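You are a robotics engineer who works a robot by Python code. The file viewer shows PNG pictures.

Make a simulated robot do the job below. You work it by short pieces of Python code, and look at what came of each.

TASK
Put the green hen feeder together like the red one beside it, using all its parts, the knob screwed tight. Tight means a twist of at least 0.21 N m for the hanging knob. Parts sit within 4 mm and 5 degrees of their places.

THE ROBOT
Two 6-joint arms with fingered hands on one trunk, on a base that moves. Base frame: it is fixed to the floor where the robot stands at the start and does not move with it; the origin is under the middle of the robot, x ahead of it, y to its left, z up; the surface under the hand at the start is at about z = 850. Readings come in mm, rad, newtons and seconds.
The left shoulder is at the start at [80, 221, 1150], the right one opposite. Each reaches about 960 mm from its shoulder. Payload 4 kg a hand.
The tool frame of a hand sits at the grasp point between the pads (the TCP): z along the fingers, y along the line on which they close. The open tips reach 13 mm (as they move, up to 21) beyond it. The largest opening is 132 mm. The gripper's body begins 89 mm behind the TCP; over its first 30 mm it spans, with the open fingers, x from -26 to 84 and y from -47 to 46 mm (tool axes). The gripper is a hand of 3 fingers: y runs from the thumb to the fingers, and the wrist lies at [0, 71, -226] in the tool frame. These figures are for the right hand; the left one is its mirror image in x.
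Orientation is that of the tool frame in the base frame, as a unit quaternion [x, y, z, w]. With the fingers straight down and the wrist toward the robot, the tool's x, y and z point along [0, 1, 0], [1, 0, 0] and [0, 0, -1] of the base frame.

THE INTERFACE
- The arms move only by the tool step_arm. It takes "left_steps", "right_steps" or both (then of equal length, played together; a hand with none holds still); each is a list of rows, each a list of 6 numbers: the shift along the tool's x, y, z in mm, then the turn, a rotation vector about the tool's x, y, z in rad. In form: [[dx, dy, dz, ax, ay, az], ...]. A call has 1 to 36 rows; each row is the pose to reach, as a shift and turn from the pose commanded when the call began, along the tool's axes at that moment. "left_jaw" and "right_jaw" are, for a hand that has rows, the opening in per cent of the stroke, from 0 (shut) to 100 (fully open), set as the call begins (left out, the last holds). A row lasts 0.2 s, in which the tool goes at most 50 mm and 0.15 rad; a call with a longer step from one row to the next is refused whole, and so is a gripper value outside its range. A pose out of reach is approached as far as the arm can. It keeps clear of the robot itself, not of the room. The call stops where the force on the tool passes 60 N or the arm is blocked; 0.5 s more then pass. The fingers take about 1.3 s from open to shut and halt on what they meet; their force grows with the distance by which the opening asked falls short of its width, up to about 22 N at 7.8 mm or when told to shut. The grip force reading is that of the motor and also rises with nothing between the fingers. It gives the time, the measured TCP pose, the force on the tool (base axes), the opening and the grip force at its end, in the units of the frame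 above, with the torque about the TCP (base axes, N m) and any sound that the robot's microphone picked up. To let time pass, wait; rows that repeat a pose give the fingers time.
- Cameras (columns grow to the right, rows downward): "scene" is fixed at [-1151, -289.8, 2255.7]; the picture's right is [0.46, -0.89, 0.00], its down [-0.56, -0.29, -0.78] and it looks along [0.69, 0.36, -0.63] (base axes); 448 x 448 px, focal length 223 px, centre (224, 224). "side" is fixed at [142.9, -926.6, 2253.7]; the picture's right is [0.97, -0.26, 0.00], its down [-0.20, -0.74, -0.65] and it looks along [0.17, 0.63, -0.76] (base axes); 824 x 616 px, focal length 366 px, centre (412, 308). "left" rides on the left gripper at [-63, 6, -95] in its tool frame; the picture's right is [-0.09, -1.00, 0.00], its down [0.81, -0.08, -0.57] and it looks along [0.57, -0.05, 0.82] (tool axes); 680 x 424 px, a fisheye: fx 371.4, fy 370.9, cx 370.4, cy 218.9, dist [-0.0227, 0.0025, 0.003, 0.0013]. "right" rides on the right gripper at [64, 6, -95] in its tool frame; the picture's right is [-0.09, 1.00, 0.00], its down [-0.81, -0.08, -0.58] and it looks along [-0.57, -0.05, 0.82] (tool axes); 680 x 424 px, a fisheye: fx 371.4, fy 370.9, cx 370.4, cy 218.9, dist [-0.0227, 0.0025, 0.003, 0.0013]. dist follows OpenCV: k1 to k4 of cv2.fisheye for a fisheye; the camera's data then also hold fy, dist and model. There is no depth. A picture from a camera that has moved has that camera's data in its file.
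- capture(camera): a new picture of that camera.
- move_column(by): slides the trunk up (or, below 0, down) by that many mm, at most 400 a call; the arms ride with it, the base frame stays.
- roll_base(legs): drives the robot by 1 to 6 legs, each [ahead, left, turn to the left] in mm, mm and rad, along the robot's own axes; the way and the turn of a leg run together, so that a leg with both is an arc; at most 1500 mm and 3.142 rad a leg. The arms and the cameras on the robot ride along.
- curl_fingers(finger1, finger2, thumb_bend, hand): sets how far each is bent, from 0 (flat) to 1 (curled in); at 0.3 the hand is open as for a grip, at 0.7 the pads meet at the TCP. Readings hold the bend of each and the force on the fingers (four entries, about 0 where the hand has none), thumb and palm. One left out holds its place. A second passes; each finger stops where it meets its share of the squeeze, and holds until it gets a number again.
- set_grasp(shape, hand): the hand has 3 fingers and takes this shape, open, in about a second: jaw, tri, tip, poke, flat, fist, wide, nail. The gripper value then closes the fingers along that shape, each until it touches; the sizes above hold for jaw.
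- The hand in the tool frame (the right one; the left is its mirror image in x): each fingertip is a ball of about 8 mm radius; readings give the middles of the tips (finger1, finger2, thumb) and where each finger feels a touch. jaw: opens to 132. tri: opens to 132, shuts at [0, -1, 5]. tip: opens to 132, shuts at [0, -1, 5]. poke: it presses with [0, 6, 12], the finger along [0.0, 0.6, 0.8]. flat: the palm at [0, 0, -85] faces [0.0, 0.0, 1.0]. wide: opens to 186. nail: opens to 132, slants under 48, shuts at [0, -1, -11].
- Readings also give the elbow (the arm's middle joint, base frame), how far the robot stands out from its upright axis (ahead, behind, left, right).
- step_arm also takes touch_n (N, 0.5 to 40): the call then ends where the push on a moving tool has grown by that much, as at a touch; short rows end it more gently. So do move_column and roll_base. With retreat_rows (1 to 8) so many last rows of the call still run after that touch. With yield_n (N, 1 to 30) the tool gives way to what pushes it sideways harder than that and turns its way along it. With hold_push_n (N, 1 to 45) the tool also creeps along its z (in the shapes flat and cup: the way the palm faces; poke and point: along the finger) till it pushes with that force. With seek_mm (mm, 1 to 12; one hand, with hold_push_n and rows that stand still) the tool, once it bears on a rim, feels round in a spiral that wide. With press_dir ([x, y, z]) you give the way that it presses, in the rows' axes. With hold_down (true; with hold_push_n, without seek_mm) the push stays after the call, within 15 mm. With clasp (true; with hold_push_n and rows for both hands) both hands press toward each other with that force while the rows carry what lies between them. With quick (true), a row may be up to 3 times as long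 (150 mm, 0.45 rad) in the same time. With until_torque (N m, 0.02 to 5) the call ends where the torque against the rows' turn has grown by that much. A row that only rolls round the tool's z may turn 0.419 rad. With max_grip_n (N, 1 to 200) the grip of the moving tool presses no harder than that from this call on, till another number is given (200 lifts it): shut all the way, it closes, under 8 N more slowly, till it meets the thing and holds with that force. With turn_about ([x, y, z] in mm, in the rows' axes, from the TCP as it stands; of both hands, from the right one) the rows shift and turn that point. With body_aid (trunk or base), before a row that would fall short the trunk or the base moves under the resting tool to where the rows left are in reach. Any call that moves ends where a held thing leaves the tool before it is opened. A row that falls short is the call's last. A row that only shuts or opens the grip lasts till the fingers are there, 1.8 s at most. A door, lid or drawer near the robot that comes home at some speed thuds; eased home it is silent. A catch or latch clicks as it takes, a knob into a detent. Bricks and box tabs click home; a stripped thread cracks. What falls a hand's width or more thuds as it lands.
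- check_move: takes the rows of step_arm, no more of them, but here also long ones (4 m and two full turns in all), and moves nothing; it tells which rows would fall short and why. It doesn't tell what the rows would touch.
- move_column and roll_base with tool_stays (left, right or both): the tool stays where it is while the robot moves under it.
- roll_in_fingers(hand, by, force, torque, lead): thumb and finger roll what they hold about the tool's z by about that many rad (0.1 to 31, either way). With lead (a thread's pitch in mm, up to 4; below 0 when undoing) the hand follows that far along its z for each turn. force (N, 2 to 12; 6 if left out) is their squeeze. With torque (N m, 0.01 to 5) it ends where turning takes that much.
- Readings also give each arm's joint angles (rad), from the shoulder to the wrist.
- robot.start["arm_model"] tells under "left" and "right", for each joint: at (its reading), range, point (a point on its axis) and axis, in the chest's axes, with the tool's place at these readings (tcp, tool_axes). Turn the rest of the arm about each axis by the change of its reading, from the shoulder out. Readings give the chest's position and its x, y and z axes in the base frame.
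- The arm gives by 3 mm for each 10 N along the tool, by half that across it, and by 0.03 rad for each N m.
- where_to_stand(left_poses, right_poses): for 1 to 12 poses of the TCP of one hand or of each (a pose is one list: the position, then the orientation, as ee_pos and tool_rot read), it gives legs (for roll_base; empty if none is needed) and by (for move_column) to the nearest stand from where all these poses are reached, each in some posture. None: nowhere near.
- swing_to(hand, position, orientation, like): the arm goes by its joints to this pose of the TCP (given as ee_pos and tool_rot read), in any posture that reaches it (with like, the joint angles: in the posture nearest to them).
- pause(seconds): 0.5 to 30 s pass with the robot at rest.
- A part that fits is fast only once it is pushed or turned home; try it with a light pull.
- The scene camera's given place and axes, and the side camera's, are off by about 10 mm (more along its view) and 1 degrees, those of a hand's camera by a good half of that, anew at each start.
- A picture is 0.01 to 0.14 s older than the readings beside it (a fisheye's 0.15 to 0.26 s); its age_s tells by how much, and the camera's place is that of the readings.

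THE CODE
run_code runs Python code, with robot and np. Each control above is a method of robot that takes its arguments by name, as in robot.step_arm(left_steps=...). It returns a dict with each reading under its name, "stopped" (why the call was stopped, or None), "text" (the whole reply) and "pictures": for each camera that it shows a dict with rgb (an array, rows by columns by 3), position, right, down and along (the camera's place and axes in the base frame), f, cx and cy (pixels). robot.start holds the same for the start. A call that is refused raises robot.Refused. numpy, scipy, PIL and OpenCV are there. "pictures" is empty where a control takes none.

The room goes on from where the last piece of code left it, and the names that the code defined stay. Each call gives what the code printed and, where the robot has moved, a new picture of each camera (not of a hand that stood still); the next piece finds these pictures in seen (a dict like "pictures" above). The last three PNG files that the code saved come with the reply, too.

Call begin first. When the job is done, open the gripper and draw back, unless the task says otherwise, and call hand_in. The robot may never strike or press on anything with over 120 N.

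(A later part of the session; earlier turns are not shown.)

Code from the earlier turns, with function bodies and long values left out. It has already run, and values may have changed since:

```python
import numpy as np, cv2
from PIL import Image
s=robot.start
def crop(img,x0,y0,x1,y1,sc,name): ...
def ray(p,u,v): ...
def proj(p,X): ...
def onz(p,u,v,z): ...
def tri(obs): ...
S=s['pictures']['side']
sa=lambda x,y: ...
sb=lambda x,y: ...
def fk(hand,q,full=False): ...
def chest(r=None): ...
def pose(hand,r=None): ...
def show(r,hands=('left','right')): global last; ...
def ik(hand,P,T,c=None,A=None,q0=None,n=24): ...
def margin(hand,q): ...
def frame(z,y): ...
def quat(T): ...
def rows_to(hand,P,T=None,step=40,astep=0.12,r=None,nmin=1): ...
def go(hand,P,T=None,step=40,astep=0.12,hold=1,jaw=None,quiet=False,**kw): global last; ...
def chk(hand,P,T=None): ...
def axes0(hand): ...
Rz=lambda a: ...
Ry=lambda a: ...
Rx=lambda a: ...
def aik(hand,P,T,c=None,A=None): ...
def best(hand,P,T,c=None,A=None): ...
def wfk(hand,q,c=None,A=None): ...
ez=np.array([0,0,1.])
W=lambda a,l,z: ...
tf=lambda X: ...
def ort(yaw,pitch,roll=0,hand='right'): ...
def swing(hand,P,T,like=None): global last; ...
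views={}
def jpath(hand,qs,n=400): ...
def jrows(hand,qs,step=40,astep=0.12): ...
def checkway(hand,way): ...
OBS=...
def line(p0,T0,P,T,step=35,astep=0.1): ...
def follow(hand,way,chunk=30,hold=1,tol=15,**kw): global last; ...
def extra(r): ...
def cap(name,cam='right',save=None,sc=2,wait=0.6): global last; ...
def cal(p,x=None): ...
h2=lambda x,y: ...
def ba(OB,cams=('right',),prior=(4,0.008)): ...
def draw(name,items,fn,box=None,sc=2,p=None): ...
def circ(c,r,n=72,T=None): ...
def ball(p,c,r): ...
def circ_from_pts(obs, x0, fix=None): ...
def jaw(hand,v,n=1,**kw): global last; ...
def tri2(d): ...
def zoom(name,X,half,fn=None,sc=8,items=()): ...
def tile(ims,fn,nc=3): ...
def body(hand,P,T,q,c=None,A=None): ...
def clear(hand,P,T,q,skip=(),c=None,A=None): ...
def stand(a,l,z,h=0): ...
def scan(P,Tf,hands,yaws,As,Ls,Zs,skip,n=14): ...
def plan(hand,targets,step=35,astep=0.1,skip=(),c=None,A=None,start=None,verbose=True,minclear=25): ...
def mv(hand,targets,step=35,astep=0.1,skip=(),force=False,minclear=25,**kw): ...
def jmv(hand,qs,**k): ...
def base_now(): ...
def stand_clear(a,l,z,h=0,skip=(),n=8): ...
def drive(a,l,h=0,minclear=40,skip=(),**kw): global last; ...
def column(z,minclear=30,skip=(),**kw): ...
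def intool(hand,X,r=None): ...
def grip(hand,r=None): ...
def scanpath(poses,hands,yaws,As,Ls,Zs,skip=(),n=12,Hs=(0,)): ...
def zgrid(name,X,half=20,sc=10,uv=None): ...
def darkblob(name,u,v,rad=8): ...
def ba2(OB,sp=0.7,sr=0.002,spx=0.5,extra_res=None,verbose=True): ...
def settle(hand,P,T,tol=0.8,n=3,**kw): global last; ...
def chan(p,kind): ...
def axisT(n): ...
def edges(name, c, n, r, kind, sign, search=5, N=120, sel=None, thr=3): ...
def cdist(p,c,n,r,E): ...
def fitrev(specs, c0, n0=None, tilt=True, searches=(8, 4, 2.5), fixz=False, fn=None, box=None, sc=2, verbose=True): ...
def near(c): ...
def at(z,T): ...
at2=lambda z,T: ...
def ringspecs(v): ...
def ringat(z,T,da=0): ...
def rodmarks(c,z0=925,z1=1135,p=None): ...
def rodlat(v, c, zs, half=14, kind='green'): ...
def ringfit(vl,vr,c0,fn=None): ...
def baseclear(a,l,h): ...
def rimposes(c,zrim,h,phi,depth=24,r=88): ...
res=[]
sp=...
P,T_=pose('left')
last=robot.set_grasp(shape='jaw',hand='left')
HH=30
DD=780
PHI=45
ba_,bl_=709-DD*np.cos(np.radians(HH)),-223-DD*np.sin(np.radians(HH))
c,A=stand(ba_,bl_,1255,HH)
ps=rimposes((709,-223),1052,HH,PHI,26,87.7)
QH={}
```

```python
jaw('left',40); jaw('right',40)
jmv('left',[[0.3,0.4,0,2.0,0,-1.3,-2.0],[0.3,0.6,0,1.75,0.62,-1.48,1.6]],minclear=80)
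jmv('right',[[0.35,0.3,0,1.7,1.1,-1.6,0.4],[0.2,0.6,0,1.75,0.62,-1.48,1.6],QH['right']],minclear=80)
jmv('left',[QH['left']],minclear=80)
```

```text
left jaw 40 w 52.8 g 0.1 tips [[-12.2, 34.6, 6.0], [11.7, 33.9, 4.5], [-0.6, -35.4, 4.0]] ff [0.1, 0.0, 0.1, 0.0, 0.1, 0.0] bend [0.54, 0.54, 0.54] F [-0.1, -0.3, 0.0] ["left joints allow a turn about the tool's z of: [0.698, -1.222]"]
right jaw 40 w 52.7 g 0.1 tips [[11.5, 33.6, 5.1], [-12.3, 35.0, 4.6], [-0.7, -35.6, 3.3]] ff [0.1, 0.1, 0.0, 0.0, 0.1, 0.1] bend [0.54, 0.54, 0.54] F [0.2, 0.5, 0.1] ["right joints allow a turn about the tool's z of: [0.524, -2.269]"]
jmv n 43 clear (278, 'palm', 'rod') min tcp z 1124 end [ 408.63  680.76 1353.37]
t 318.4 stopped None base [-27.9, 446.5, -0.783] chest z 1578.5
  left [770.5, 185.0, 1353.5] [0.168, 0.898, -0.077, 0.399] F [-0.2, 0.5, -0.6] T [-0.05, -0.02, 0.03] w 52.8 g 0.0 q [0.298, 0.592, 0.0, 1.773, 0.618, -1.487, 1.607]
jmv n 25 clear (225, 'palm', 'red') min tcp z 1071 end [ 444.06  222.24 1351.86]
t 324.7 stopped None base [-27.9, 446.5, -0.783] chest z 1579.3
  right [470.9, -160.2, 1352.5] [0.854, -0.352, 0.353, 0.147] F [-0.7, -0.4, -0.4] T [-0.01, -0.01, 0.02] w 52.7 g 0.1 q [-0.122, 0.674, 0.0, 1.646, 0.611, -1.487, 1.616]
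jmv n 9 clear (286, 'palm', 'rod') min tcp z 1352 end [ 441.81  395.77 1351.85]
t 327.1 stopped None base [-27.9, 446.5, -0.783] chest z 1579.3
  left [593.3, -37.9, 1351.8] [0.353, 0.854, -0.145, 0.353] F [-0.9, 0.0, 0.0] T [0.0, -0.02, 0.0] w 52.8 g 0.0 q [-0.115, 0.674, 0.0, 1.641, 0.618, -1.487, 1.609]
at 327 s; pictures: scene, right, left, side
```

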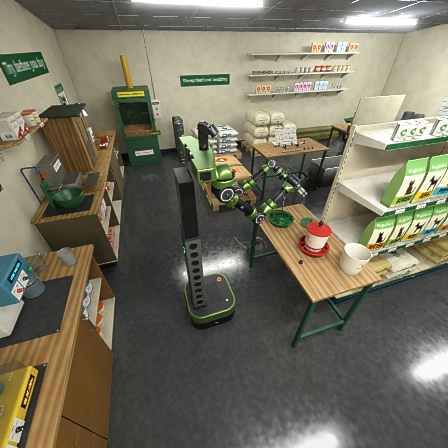

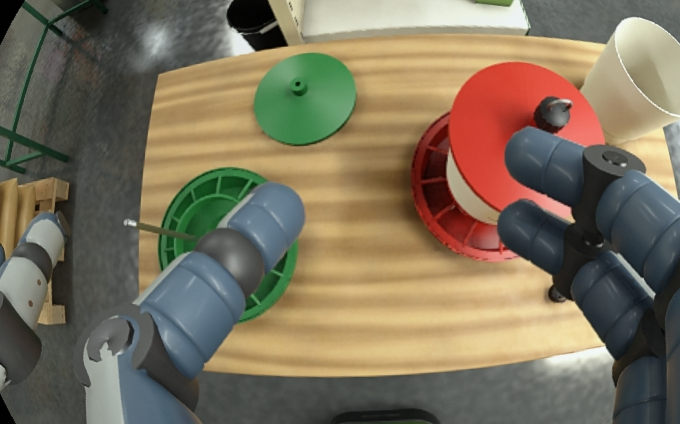

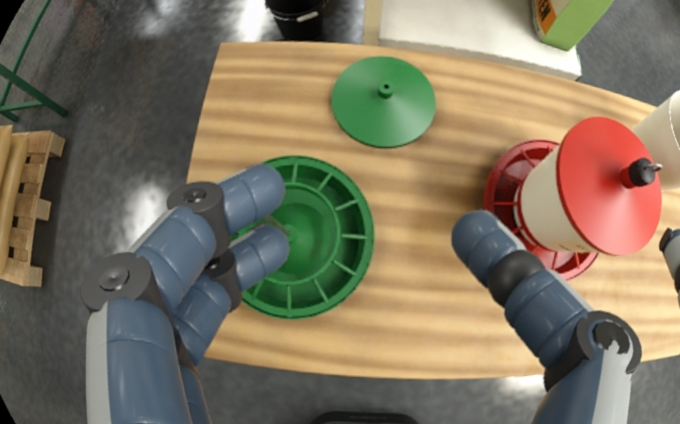

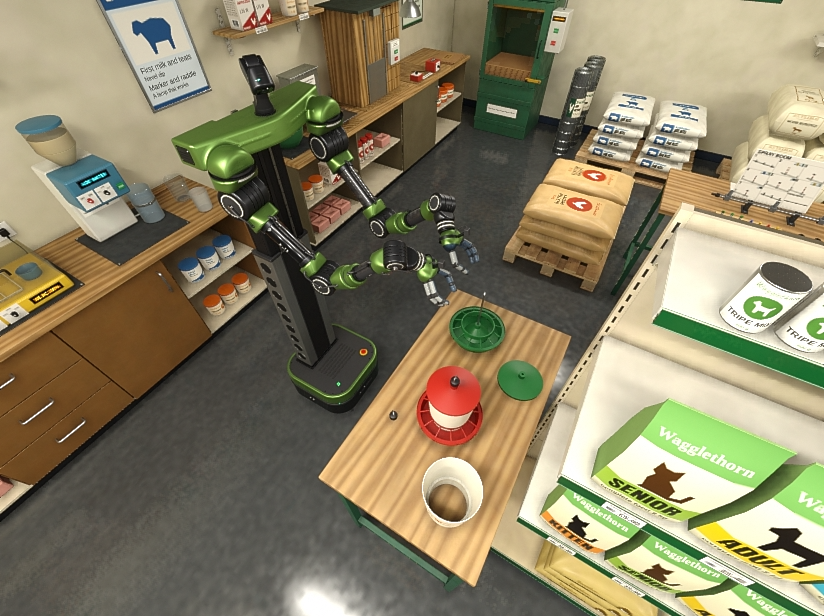

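```python
drive(-230,-700,30)
drive(ba_,bl_,30)
column(1335,skip=('hop',))
cap('i1','left'); cap('i2','right',wait=0)
sp=[('i1',202,91.8,'lum',-1,None),('i2',202,91.8,'lum',-1,None)]
it=[(circ(W(709,-223,1052),91.8,72),(255,0,255)),(circ(W(709,-223,850),65,72),(0,255,255))]
draw('i1',it,'a.png'); draw('i2',it,'b.png')
```

```text
{'left': ((291, 'palm', 'redknob'), array([ 397., -237., 1357.])), 'right': ((279, 'palm', 'redknob'), array([ 482., -387., 1358.]))}
t 334.3 stopped None base [-656.8, -318.6, -0.274] chest z 1578.8
  left [119.4, -452.4, 1350.9] [0.129, 0.915, -0.053, 0.378] F [-1.0, 0.1, 0.0] T [-0.01, 0.01, 0.01] w 52.8 g 0.0 q [-0.115, 0.674, 0.0, 1.642, 0.618, -1.489, 1.609]
  right [72.1, -618.3, 1353.1] [0.915, -0.128, 0.378, 0.053] F [0.2, 0.4, -0.2] T [0.01, 0.02, -0.02] w 52.7 g 0.0 q [-0.12, 0.675, 0.0, 1.646, 0.611, -1.489, 1.616]
(array([-233.2 , -691.74]), 0.52) []
{'left': ((271, 'cam', 'shelf'), array([ 660., -151., 1357.])), 'right': ((254, 'cam', 'shelf'), array([ 746., -301., 1359.]))}
t 337.2 stopped None base [-412.1, -460.1, -0.275] chest z 1578.3
  left [365.2, -588.6, 1351.3] [0.128, 0.916, -0.054, 0.378] F [-0.3, 0.6, -0.9] T [0.01, -0.02, -0.01] w 52.8 g 0.0 q [-0.115, 0.675, 0.0, 1.641, 0.618, -1.489, 1.609]
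  right [316.7, -753.0, 1351.2] [0.916, -0.126, 0.378, 0.053] F [0.4, -0.6, 0.2] T [-0.05, 0.02, 0.0] w 52.7 g 0.1 q [-0.12, 0.675, 0.0, 1.644, 0.611, -1.489, 1.616]
(array([  39.24, -616.42]), 0.519) []
{'left': ((138, 'palm', 'red'), array([ 668., -157., 1113.])), 'right': ((253, 'cam', 'shelf'), array([ 753., -308., 1114.]))}
t 340.8 stopped None base [-412.1, -460.1, -0.275] chest z 1335.7
  left [363.0, -587.6, 1109.0] [0.128, 0.915, -0.053, 0.378] F [0.0, 0.4, -0.1] T [0.0, 0.02, 0.0] w 52.8 g 0.0 q [-0.115, 0.674, 0.0, 1.639, 0.618, -1.485, 1.607]
  right [314.7, -754.8, 1109.7] [0.915, -0.127, 0.379, 0.054] F [0.3, -0.2, -0.2] T [0.0, 0.02, 0.01] w 52.7 g 0.0 q [-0.12, 0.675, 0.0, 1.641, 0.613, -1.485, 1.614]
[]
at 341 s; pictures: scene, right, left, side, a.png, b.png
```

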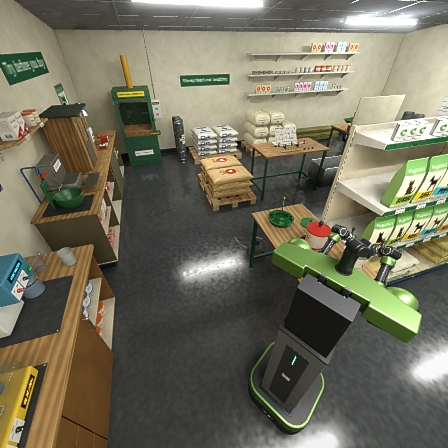

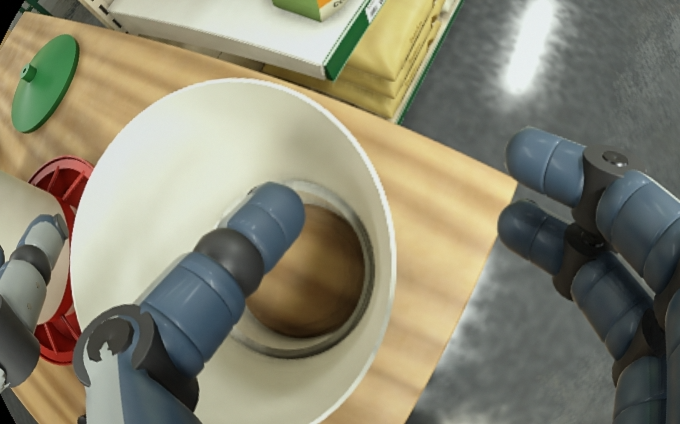

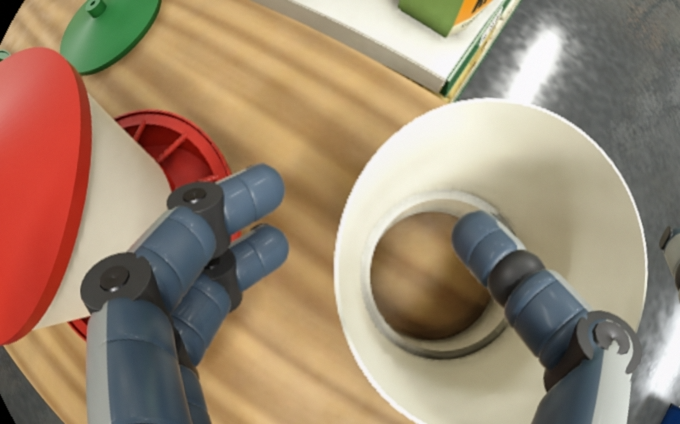

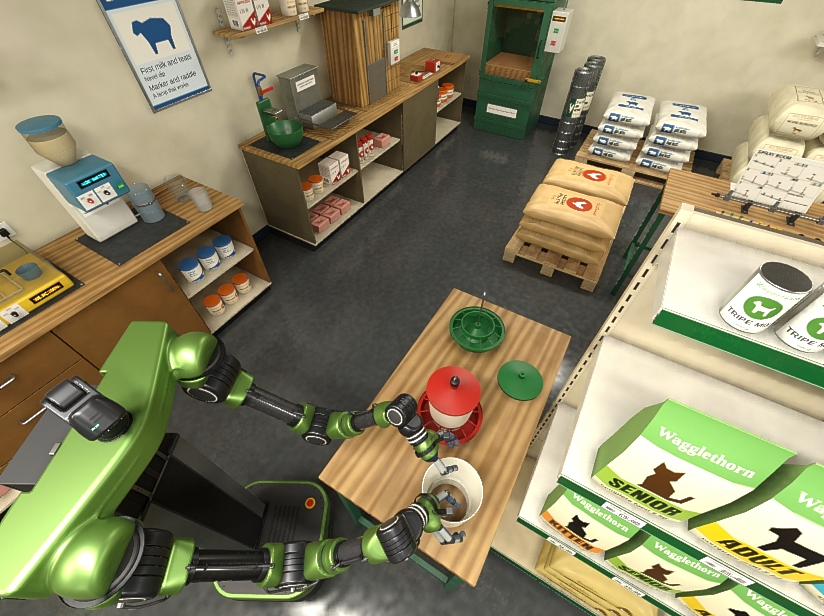

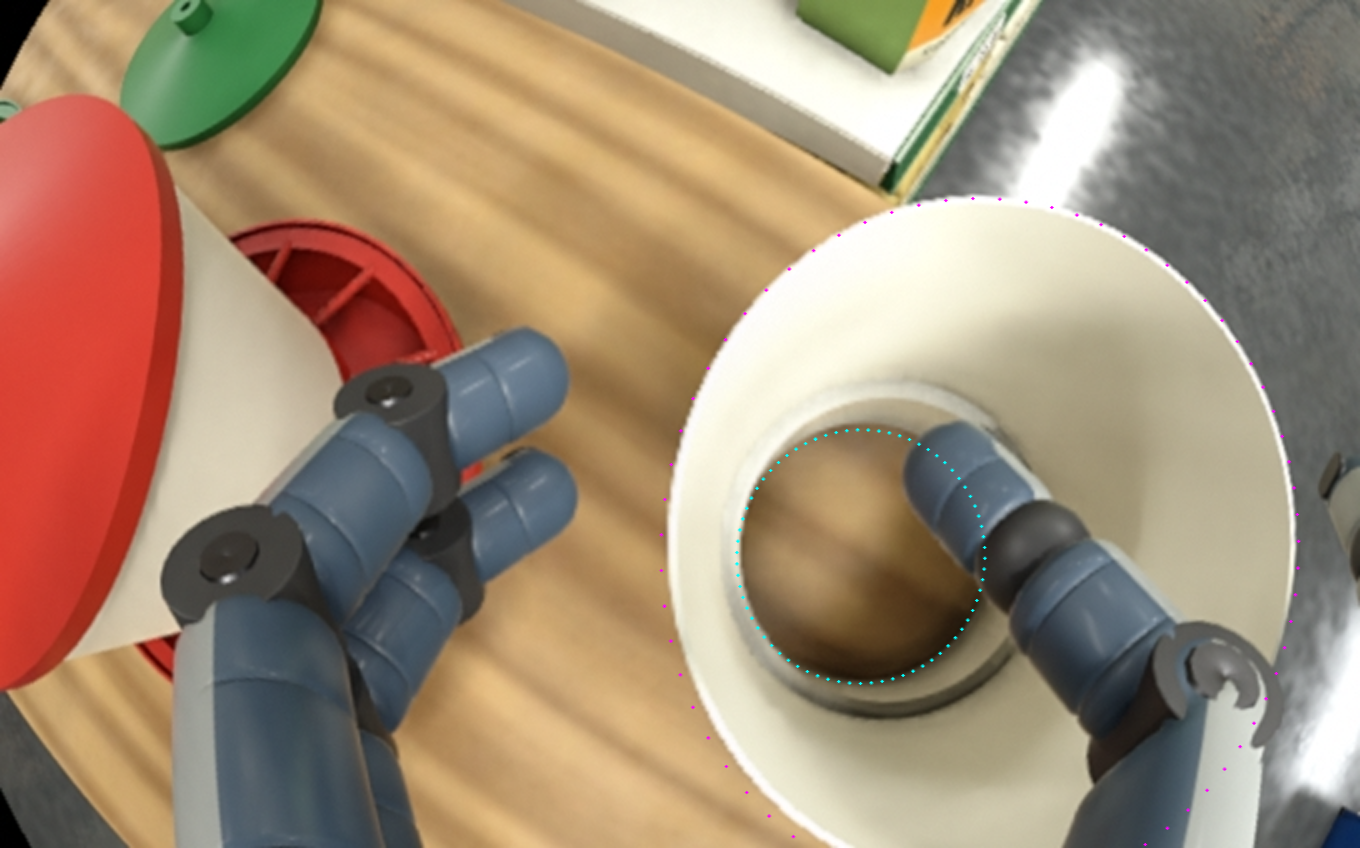

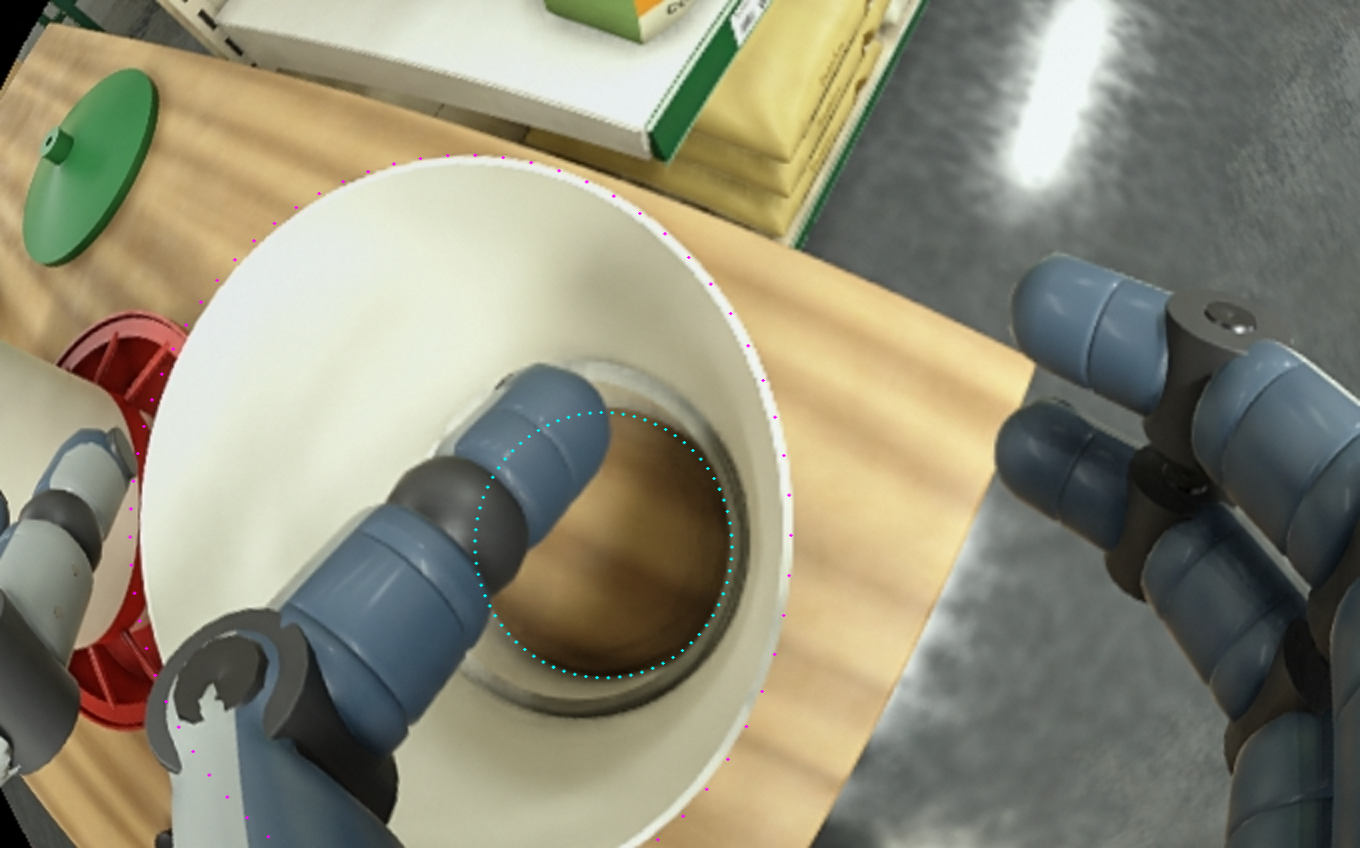

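```python
g,e=circ_from_pts([('i1',[(667,535),(978,196),(1295,545),(835,845),(740,325),(1200,290),(720,735)]),('i2',[(141,520),(470,155),(794,530),(650,847),(250,255),(690,255),(725,765)])],[709,-223,1052,91.8]); print(g,e)
gi,e=circ_from_pts([('i1',[(741,555),(865,423),(865,682),(775,648),(775,460)]),('i2',[(731,545),(600,674),(680,437),(510,635),(695,640)])],[709,-223,850,65],{2:850}); print(gi,e)
HOP=g
def both(targets,step=20,astep=0.08,hold=1,jaws=None,tol=8,**kw):
    global last
    n=max(len(rows_to(h,*targets[h],step,astep)) for h in targets); a={}
    for h in targets:
        rows=rows_to(h,*targets[h],step,astep,nmin=n); a[h+'_steps']=rows+[rows[-1]]*hold
        if jaws: a[h+'_jaw']=jaws[h]
    r=robot.step_arm(**a,**kw); show(r); 
    ex=[l for l in extra(r) if 'joints allow' not in l]
    if ex: print(ex)
    if not r['stopped']: assert max(np.linalg.norm(pose(h)[0]-targets[h][0]) for h in targets)<tol
    return r
ps=rimposes(g[:2],g[2]+80,HH,PHI,26,g[3]-4.1)
both(ps,hold=3)
r=column(last['chest position'][2]-80,skip=('hop',),touch_n=4)
ps=rimposes(g[:2],g[2],HH,PHI,26,g[3]-4.1)
for h in ps: print(h,tf(pose(h)[0]-ps[h][0]))
both(ps,hold=3,jaws=dict(left=18,right=18))
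cap('i3','left'); cap('i4','right',wait=0); grip('left'); grip('right')
```

```text
[ 710.98 -223.66 1049.5    91.58] 1.46
[ 710.38 -222.67  850.     65.38] 1.1
t 342.5 stopped None base [-412.1, -460.1, -0.275] chest z 1335.7
  left [359.7, -577.1, 1105.6] [0.124, 0.916, -0.052, 0.377] F [0.1, -0.2, 0.1] T [0.0, -0.02, 0.01] w 52.8 g 0.0 q [-0.105, 0.654, 0.0, 1.67, 0.62, -1.497, 1.614]
  right [312.2, -747.1, 1107.1] [0.916, -0.124, 0.377, 0.051] F [-0.1, 0.0, 0.1] T [0.01, 0.0, -0.01] w 52.7 g 0.1 q [-0.131, 0.663, 0.0, 1.658, 0.611, -1.491, 1.618]
{'left': ((76, 'upper', 'table'), array([ 659., -154., 1030.])), 'right': ((202, 'upper', 'table'), array([ 745., -304., 1032.]))}
t 348.3 stopped None base [-412.1, -460.1, -0.275] chest z 1255.6
  left [359.3, -577.8, 1026.9] [0.124, 0.916, -0.052, 0.377] F [0.0, -0.7, 0.3] T [-0.02, 0.0, 0.0] w 52.8 g 0.0 q [-0.105, 0.656, 0.0, 1.67, 0.62, -1.497, 1.614]
  right [311.6, -744.7, 1026.0] [0.916, -0.124, 0.377, 0.051] F [-0.6, 0.3, 0.4] T [-0.03, -0.03, 0.02] w 52.7 g 0.0 q [-0.131, 0.665, 0.0, 1.658, 0.609, -1.491, 1.62]
[]
left [-0.25  0.87 -0.14]
right [-2.14  1.38 -1.04]
t 349.6 stopped None base [-412.1, -460.1, -0.275] chest z 1255.6
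  left [359.8, -578.7, 1025.5] [0.124, 0.915, -0.049, 0.38] F [-0.3, 1.0, 0.1] T [0.0, 0.01, -0.02] w 23.3 g 0.2 q [-0.108, 0.654, 0.0, 1.67, 0.613, -1.494, 1.611]
  right [313.3, -749.0, 1028.2] [0.916, -0.124, 0.377, 0.051] F [-0.5, -0.9, -0.5] T [0.0, 0.02, -0.04] w 23.1 g 0.0 q [-0.126, 0.667, 0.0, 1.655, 0.614, -1.492, 1.616]
left w 23.7 g 0.2 tips [[-11.5, 18.5, 4.7], [12.7, 20.0, 5.1], [-0.1, -20.9, 3.7]] ff [0.0, 0.1, 0.1, 0.0, 0.0, 0.0] touch None F [0.16, -0.58, 0.16] T [0.02, -0.01, 0.0]
right w 23.1 g 0.0 tips [[11.7, 19.0, 5.2], [-11.9, 19.1, 5.1], [0.3, -20.0, 3.3]] ff [0.0, 0.1, 0.1, 0.0, 0.0, 0.1] touch None F [-0.26, 0.04, 0.0] T [-0.01, 0.02, -0.02]
at 350 s; pictures: scene, right, left, side
```

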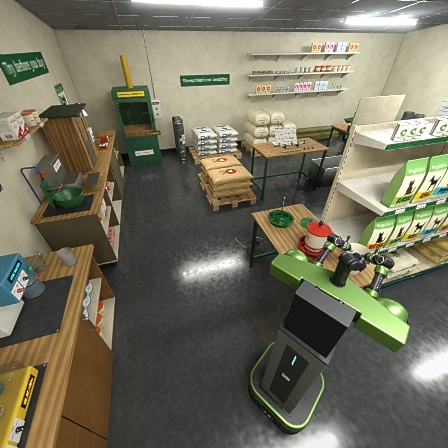

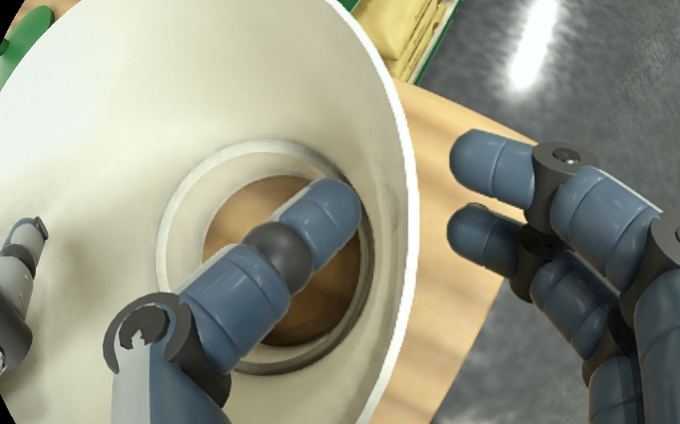

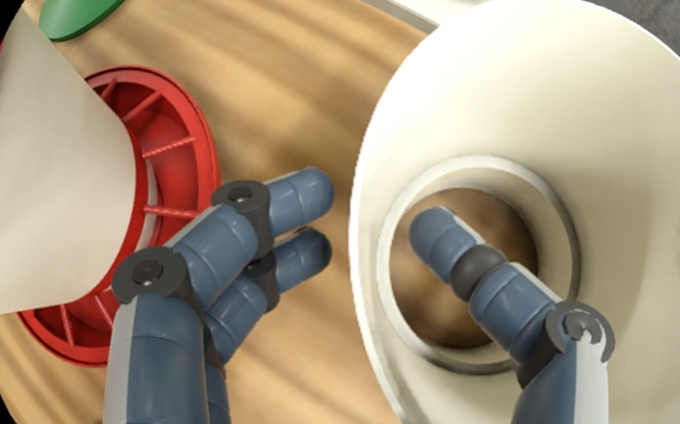

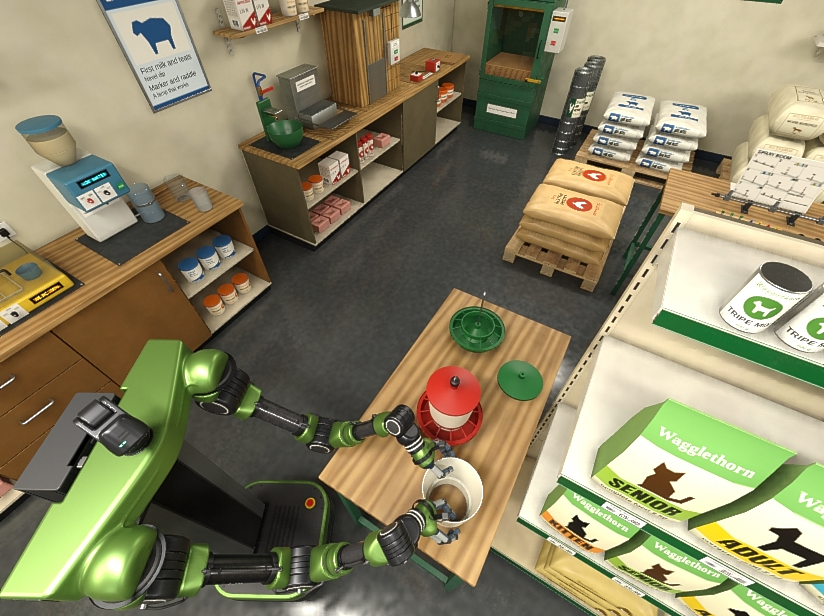

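```python
last=robot.step_arm(left_steps=[[0]*6]*4,right_steps=[[0]*6]*4,left_jaw=0,right_jaw=0,max_grip_n=12); print(extra(last))
last=robot.pause(seconds=1); grip('left'); grip('right')
cap('i5','left',wait=0); cap('i6','right',wait=0)
r=robot.move_column(by=20); show(r); print(extra(r))
last=robot.pause(seconds=3); grip('left'); grip('right')
cap('i7','left',wait=0); cap('i8','right',wait=0)
Image.fromarray(np.vstack([np.hstack([views['i5']['rgb'],views['i6']['rgb']]),np.hstack([views['i7']['rgb'],views['i8']['rgb']])])).save('a.png')
```

```text
["left joints allow a turn about the tool's z of: [0.873, -1.222]", "right joints allow a turn about the tool's z of: [1.222, -0.873]"]
left w 0.1 g 12.1 tips [[-12.8, 7.7, 5.5], [12.5, 6.9, 4.8], [0.1, -8.1, 2.9]] ff [4.5, 5.8, 0.0, 0.1, 12.4, 0.0] touch [[-12.0, 2.3, 3.9], [11.0, 0.7, 3.4], [0.2, -2.0, 4.1]] F [-0.76, -1.71, 0.02] T [0.01, 0.03, 0.0]
right w 2.2 g 12.1 tips [[12.1, 6.8, 4.9], [-12.1, 4.8, 4.3], [-0.2, -10.0, 3.0]] ff [4.9, 3.5, 0.1, 0.1, 10.4, 0.1] touch [[12.5, 1.3, 4.0], [-11.1, -1.5, 3.8], [-1.2, -3.0, 3.3]] F [0.73, 1.52, -0.05] T [0.01, 0.01, -0.05]
t 355.1 stopped None base [-412.1, -460.1, -0.275] chest z 1275.1
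  left [359.4, -578.9, 1046.4] [0.126, 0.915, -0.049, 0.38] F [-1.0, -2.0, -1.1] T [0.01, -0.01, -0.05] w 0.1 g 11.4 q [-0.106, 0.656, 0.0, 1.67, 0.614, -1.496, 1.611]
  right [313.6, -747.7, 1047.8] [0.916, -0.124, 0.377, 0.051] F [-0.3, 2.2, -0.8] T [0.02, 0.05, 0.0] w 2.2 g 11.9 q [-0.127, 0.668, 0.0, 1.653, 0.613, -1.492, 1.618]
[]
left w 0.1 g 11.8 tips [[-11.6, 6.5, 4.6], [12.5, 6.9, 4.8], [0.2, -8.3, 4.0]] ff [5.9, 5.5, 0.1, 0.0, 12.5, 0.0] touch [[-11.5, 2.0, 4.0], [10.8, 1.3, 4.0], [0.2, -2.1, 3.4]] F [-0.61, -1.24, -1.1] T [-0.01, -0.03, -0.03]
right w 1.6 g 11.7 tips [[12.1, 6.8, 4.9], [-12.1, 5.5, 5.3], [-0.2, -10.0, 3.0]] ff [5.1, 3.5, 0.0, 0.0, 9.8, 0.0] touch [[11.8, 1.2, 4.3], [-10.7, -0.9, 3.8], [-0.9, -3.4, 3.3]] F [0.37, 1.43, -0.84] T [0.03, -0.01, -0.01]
at 358 s; pictures: scene, right, left, side, a.png
```

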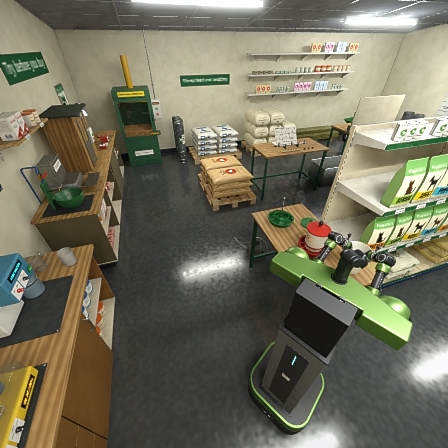

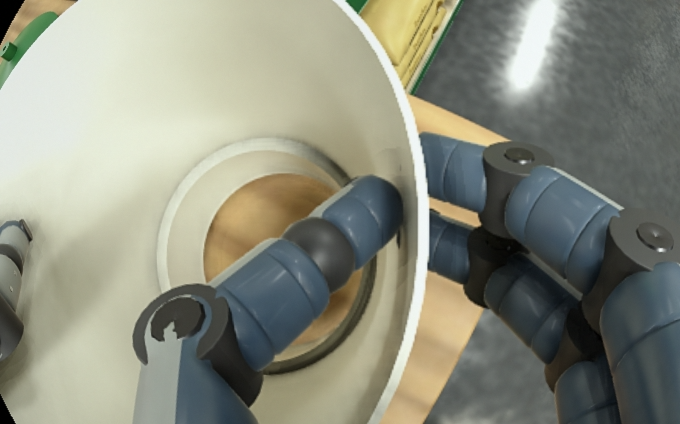

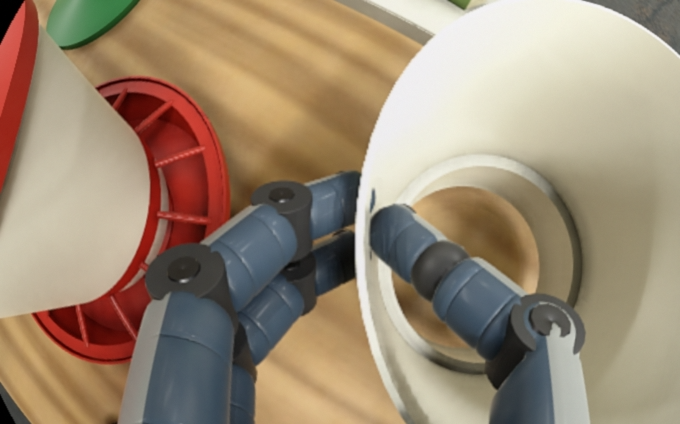

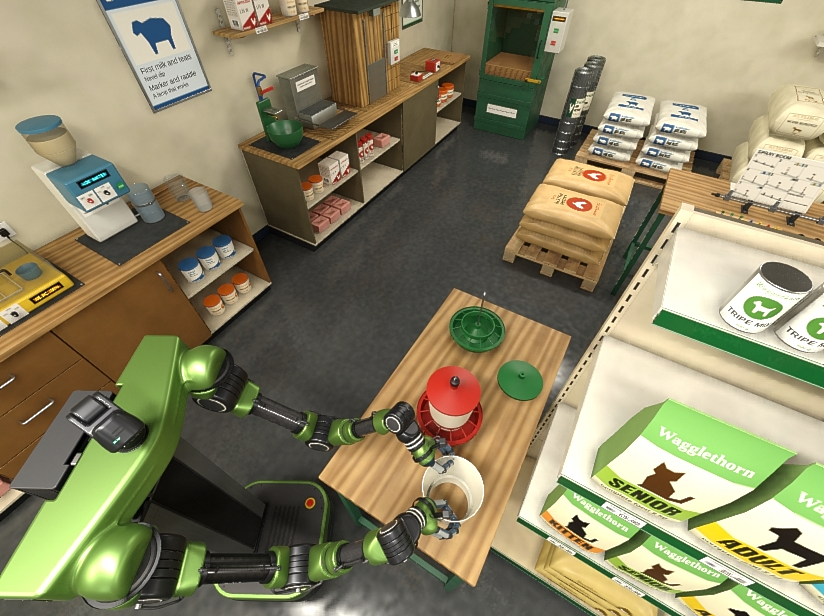

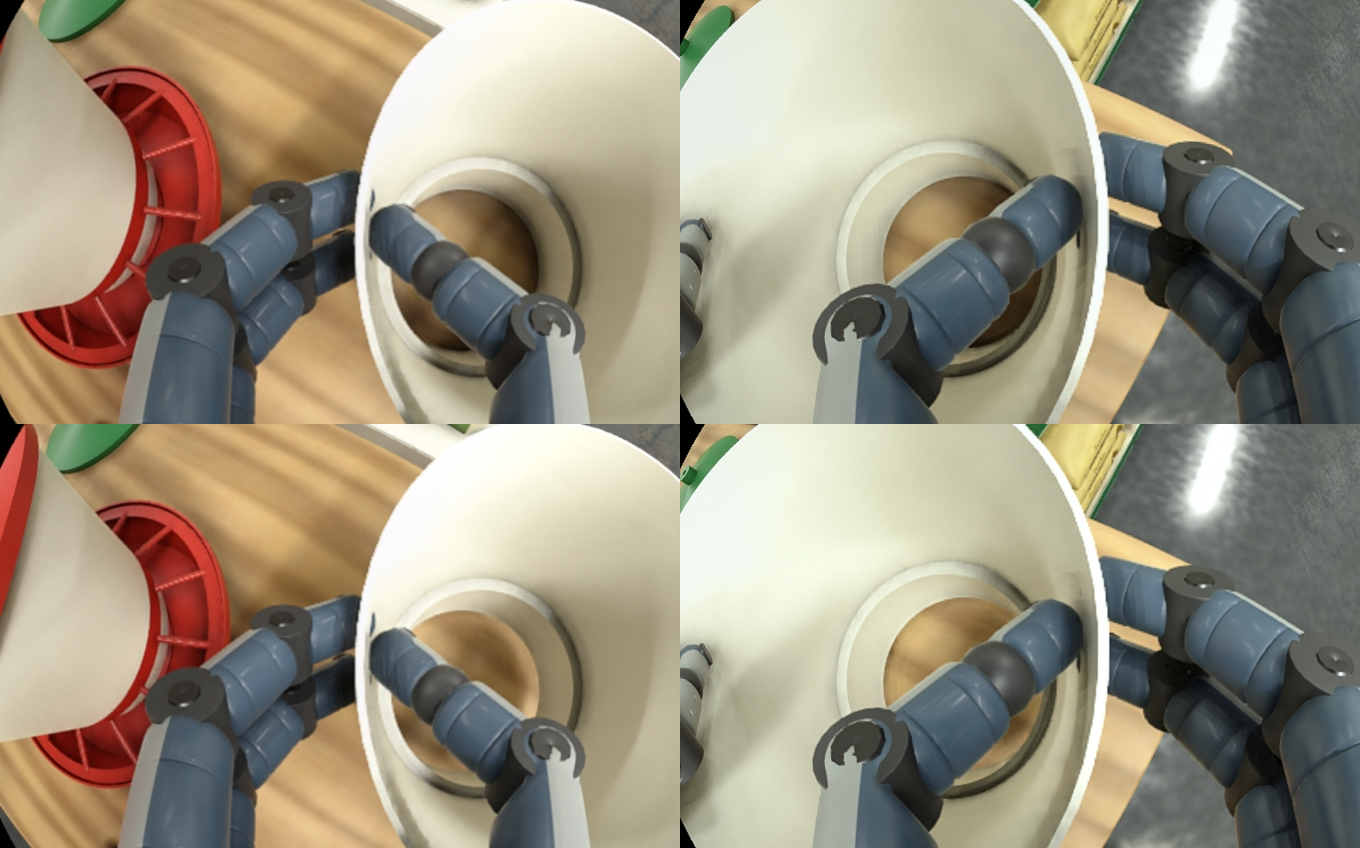

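```python
zc_pick=1255.6
del OBS['hop']
column(1583); grip('left'); grip('right')
(a0,l0),_=base_now(); off=np.array(HOP[:2])-[a0,l0]; print(off)
drive(400-off[0],l0,30)
drive(400-off[0],497-off[1],30)
drive(493-off[0],497-off[1],30)
cap('j1','left',save='a.png'); cap('j2','right',wait=0,save='b.png'); grip('left'); grip('right')
```

```text
{'left': ((95, 'upper', 'table'), array([ 659., -152., 1360.])), 'right': ((214, 'upper', 'table'), array([ 748., -305., 1361.]))}
t 362.6 stopped None base [-412.1, -460.1, -0.275] chest z 1580.6
  left [360.7, -578.4, 1354.4] [0.126, 0.915, -0.049, 0.38] F [-0.3, -1.3, -0.3] T [0.01, -0.01, -0.01] w 0.1 g 12.2 q [-0.108, 0.66, 0.0, 1.674, 0.613, -1.501, 1.614]
  right [314.0, -748.1, 1355.0] [0.916, -0.124, 0.377, 0.051] F [-0.2, 1.0, -1.1] T [0.03, 0.03, -0.04] w 1.7 g 11.7 q [-0.127, 0.67, 0.0, 1.662, 0.613, -1.499, 1.621]
[]
left w 0.1 g 12.2 tips [[-12.6, 6.5, 4.1], [12.5, 6.9, 4.8], [0.2, -8.3, 4.0]] ff [5.6, 5.2, 0.0, 0.1, 12.6, 0.1] touch [[-11.8, 2.0, 3.8], [10.8, 1.4, 4.0], [-0.1, -2.3, 3.2]] F [-0.3, -1.3, -0.3] T [0.01, -0.01, -0.01]
right w 1.7 g 11.7 tips [[12.1, 6.8, 4.9], [-12.1, 5.5, 5.3], [-0.2, -10.0, 3.0]] ff [5.3, 3.4, 0.0, 0.1, 10.2, 0.1] touch [[12.8, 1.1, 4.0], [-11.6, -0.4, 4.2], [0.0, -2.2, 3.7]] F [-0.2, 1.0, -1.1] T [0.03, 0.03, -0.04]
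[671.74 392.76]
{'left': ((272, 'cam', 'shelf'), array([ 347., -151., 1360.])), 'right': ((257, 'cam', 'shelf'), array([ 434., -303., 1362.]))}
t 365.5 stopped None base [-632.7, -242.5, -0.276] chest z 1581.5
  left [143.3, -358.0, 1355.4] [0.124, 0.915, -0.051, 0.381] F [-1.1, -1.5, -0.9] T [-0.01, 0.04, -0.02] w 0.1 g 11.7 q [-0.106, 0.66, 0.0, 1.674, 0.616, -1.499, 1.616]
  right [97.2, -526.9, 1355.4] [0.915, -0.124, 0.379, 0.05] F [1.1, 2.2, -1.0] T [0.03, -0.02, -0.02] w 1.7 g 12.2 q [-0.126, 0.668, 0.0, 1.66, 0.614, -1.491, 1.618]
(array([-270.58, -621.21]), 0.518) []
{'left': ((330, 'palm', 'rod'), array([ 346.,  570., 1362.])), 'right': ((288, 'palm', 'redknob'), array([ 436.,  418., 1362.]))}
t 370.0 stopped None base [-113.6, 274.9, -0.271] chest z 1579.4
  left [659.6, 157.5, 1354.8] [0.122, 0.915, -0.051, 0.382] F [-1.3, -0.4, -1.4] T [0.0, 0.0, -0.05] w 0.1 g 12.1 q [-0.106, 0.66, 0.0, 1.674, 0.616, -1.499, 1.616]
  right [613.7, -10.8, 1356.0] [0.915, -0.123, 0.381, 0.05] F [0.4, 0.5, -1.3] T [-0.01, 0.0, -0.04] w 1.6 g 11.6 q [-0.127, 0.667, 0.0, 1.662, 0.614, -1.491, 1.618]
(array([-275.68,  111.69]), 0.523) []
{'left': ((286, 'palm', 'rod'), array([ 439.,  570., 1360.])), 'right': ((276, 'upper', 'red'), array([ 528.,  418., 1360.]))}
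t 372.1 stopped None base [-49.2, 201.4, -0.275] chest z 1580.5
  left [720.9, 83.7, 1355.5] [0.122, 0.914, -0.05, 0.382] F [-0.3, -0.2, -2.1] T [0.01, 0.02, 0.0] w 0.1 g 11.7 q [-0.106, 0.656, 0.0, 1.681, 0.616, -1.503, 1.618]
  right [674.9, -86.3, 1356.7] [0.915, -0.123, 0.382, 0.05] F [-0.3, 0.8, -1.2] T [0.01, -0.02, -0.01] w 1.5 g 11.6 q [-0.127, 0.665, 0.0, 1.667, 0.614, -1.492, 1.62]
(array([-178.12,  106.09]), 0.519) []
left w 0.1 g 11.7 tips [[-12.6, 6.5, 4.1], [12.5, 6.9, 4.8], [0.2, -8.3, 4.0]] ff [5.4, 5.6, 0.1, 0.0, 11.7, 0.0] touch [[-12.0, 2.0, 3.9], [11.1, 0.9, 5.0], [0.1, -1.7, 5.3]] F [0.01, -0.59, -0.99] T [0.01, 0.02, -0.04]
right w 1.5 g 11.8 tips [[12.1, 6.8, 4.9], [-12.1, 5.5, 5.3], [-0.2, -10.0, 3.0]] ff [5.5, 3.6, 0.0, 0.1, 9.7, 0.1] touch [[12.3, 1.1, 4.5], [-10.6, 0.0, 4.3], [-1.0, -2.7, 2.8]] F [0.46, 0.67, -1.08] T [0.04, 0.0, 0.0]
at 373 s; pictures: scene, right, left, side, a.png, b.png
```

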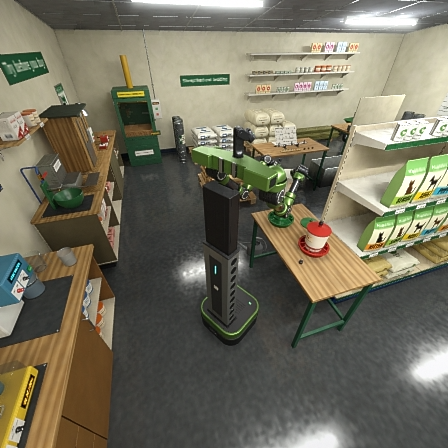

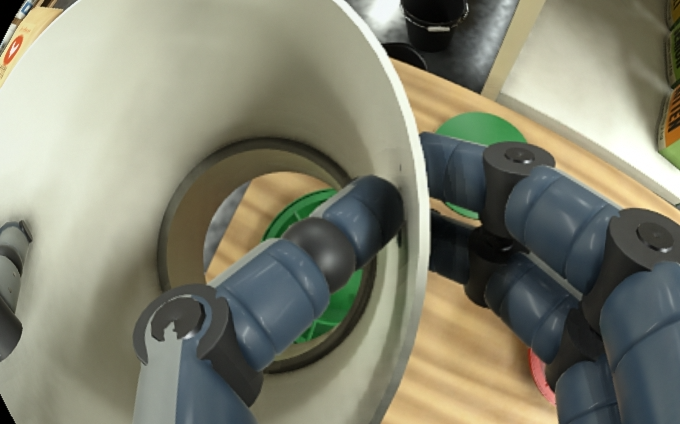

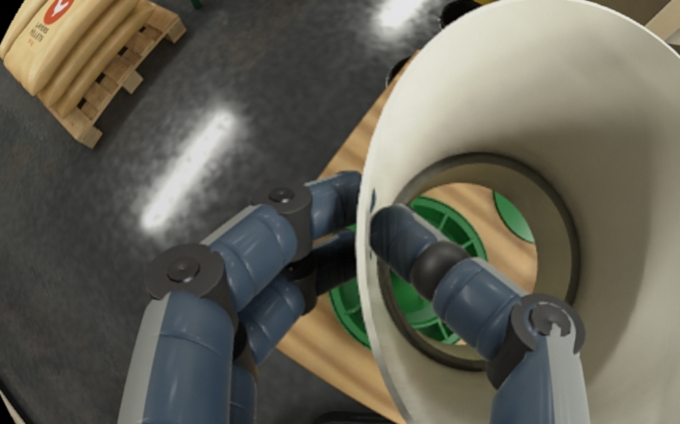

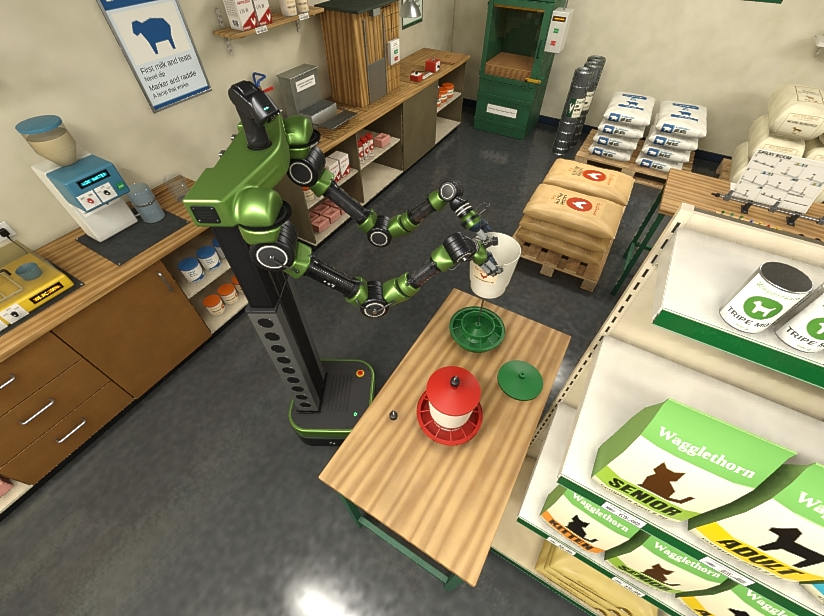

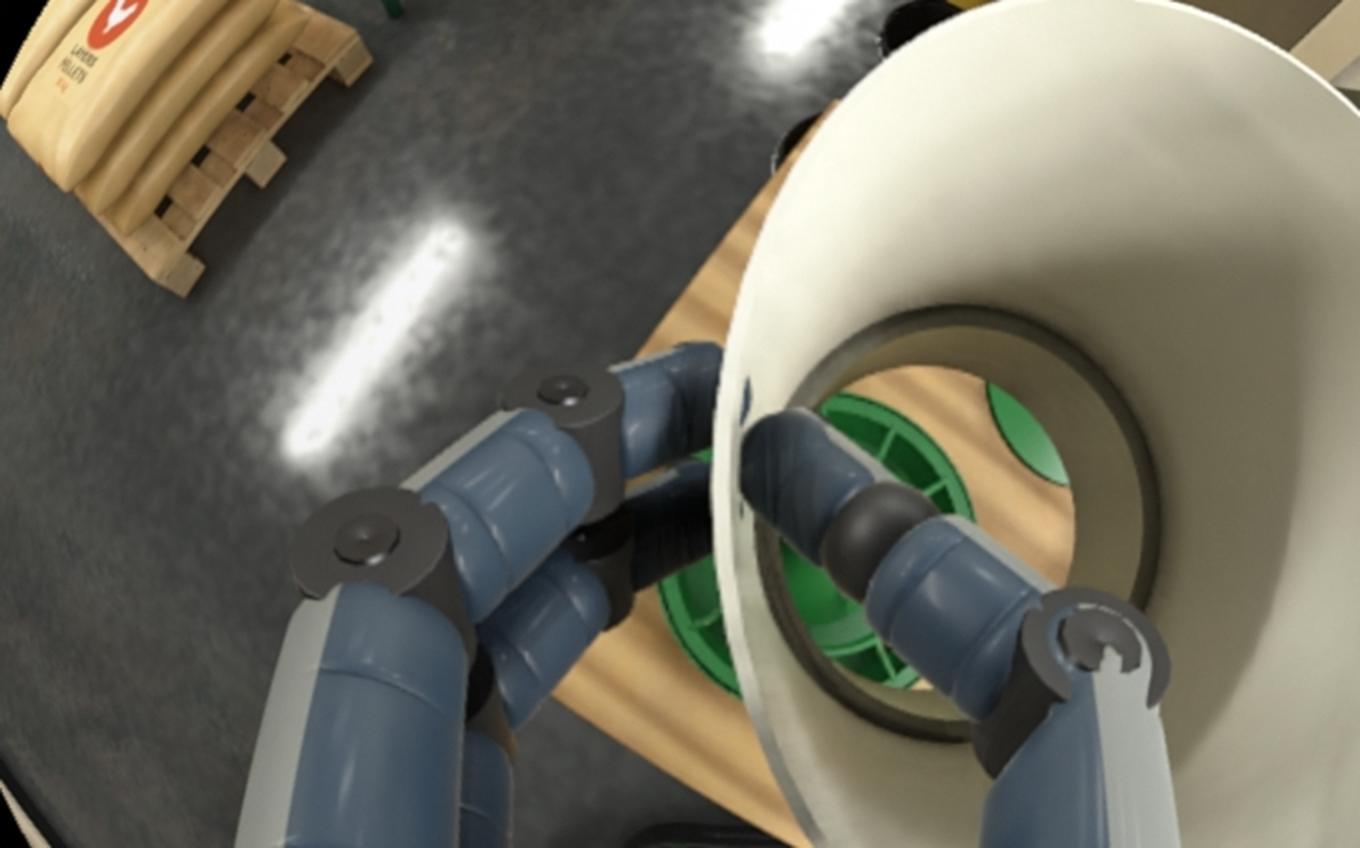

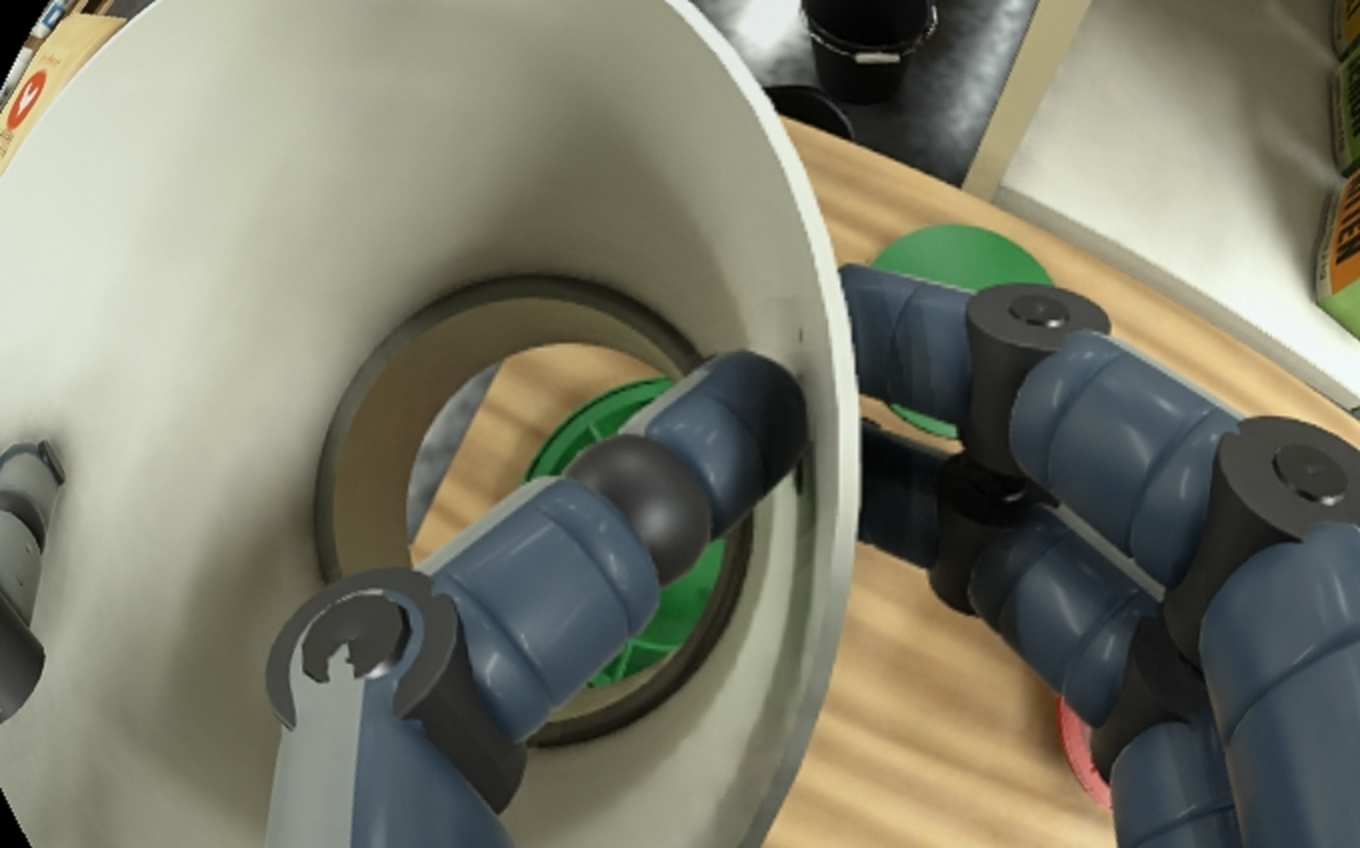

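```python
def hopguess():
    Pl,Tl=pose('left'); Pr,Tr=pose('right'); m=(Pl+Tl[:,2]*5+Pr+Tr[:,2]*5)/2
    return m-ez*(199.5-26)
print(tf(hopguess()))
column(1420,skip=('rod',)); column(1348,skip=('rod',),touch_n=4)
cap('j3','left'); cap('j4','right',wait=0)
def hopfit(vl,vr,fn=None):
    sp=[(vl,199.5,91.6,'lum',-1,lambda X,U,p:not(165<U[1]<300 and U[0]<420)),(vr,199.5,91.6,'lum',-1,lambda X,U,p:not(125<U[1]<280 and U[0]>380)),
        (vl,0,65.4,'green',-1,lambda X,U,p:(U[0]>425 and U[1]<225) or (U[0]>490 and U[1]<280) or (U[0]<440 and U[1]>310)),(vr,0,65.4,'green',-1,lambda X,U,p:(U[0]<320 and U[1]<225) or (U[0]<240 and U[1]<265) or (U[0]>300 and U[1]>310))]
    return fitrev(sp,hopguess(),searches=(8,4,2.5),fn=fn,sc=1.5)
cH,nH=hopfit('j3','j4','a.png'); print('rim centre',tf(cH+nH*199.5))
```

```text
[ 495.55  498.27 1177.78]
{'left': ((323, 'palm', 'collar'), array([ 441.,  569., 1201.])), 'right': ((180, 'fore', 'red'), array([ 530.,  416., 1201.]))}
t 375.3 stopped None base [-49.3, 201.5, -0.275] chest z 1421.8
  left [721.0, 81.8, 1195.5] [0.123, 0.915, -0.05, 0.382] F [0.0, -0.1, -0.9] T [-0.04, -0.01, 0.01] w 0.1 g 11.9 q [-0.106, 0.658, 0.0, 1.676, 0.616, -1.499, 1.614]
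  right [675.0, -87.4, 1196.6] [0.915, -0.123, 0.381, 0.05] F [0.4, 0.2, -0.5] T [0.0, 0.01, 0.0] w 1.5 g 11.3 q [-0.127, 0.667, 0.0, 1.662, 0.614, -1.489, 1.618]
[]
{'left': ((251, 'palm', 'collar'), array([ 442.,  569., 1128.])), 'right': ((144, 'fore', 'red'), array([ 530.,  417., 1129.]))}
t 380.5 stopped None base [-49.3, 201.5, -0.275] chest z 1347.3
  left [721.1, 82.8, 1120.2] [0.123, 0.915, -0.05, 0.382] F [0.7, 0.3, -1.8] T [0.02, 0.01, -0.02] w 0.1 g 12.3 q [-0.106, 0.658, 0.0, 1.674, 0.616, -1.497, 1.614]
  right [675.6, -87.9, 1122.2] [0.915, -0.123, 0.381, 0.05] F [0.5, -0.3, -1.1] T [-0.02, 0.03, -0.03] w 1.5 g 12.1 q [-0.126, 0.667, 0.0, 1.662, 0.614, -1.489, 1.618]
[]
fit c [493.61 499.57 944.1 ] tilt deg (a,l) [-0.05 -0.94] n [27, 11, 45, 47] med res 0.45
rim centre [ 493.43  496.29 1143.57]
at 381 s; pictures: scene, right, left, side, a.png
```

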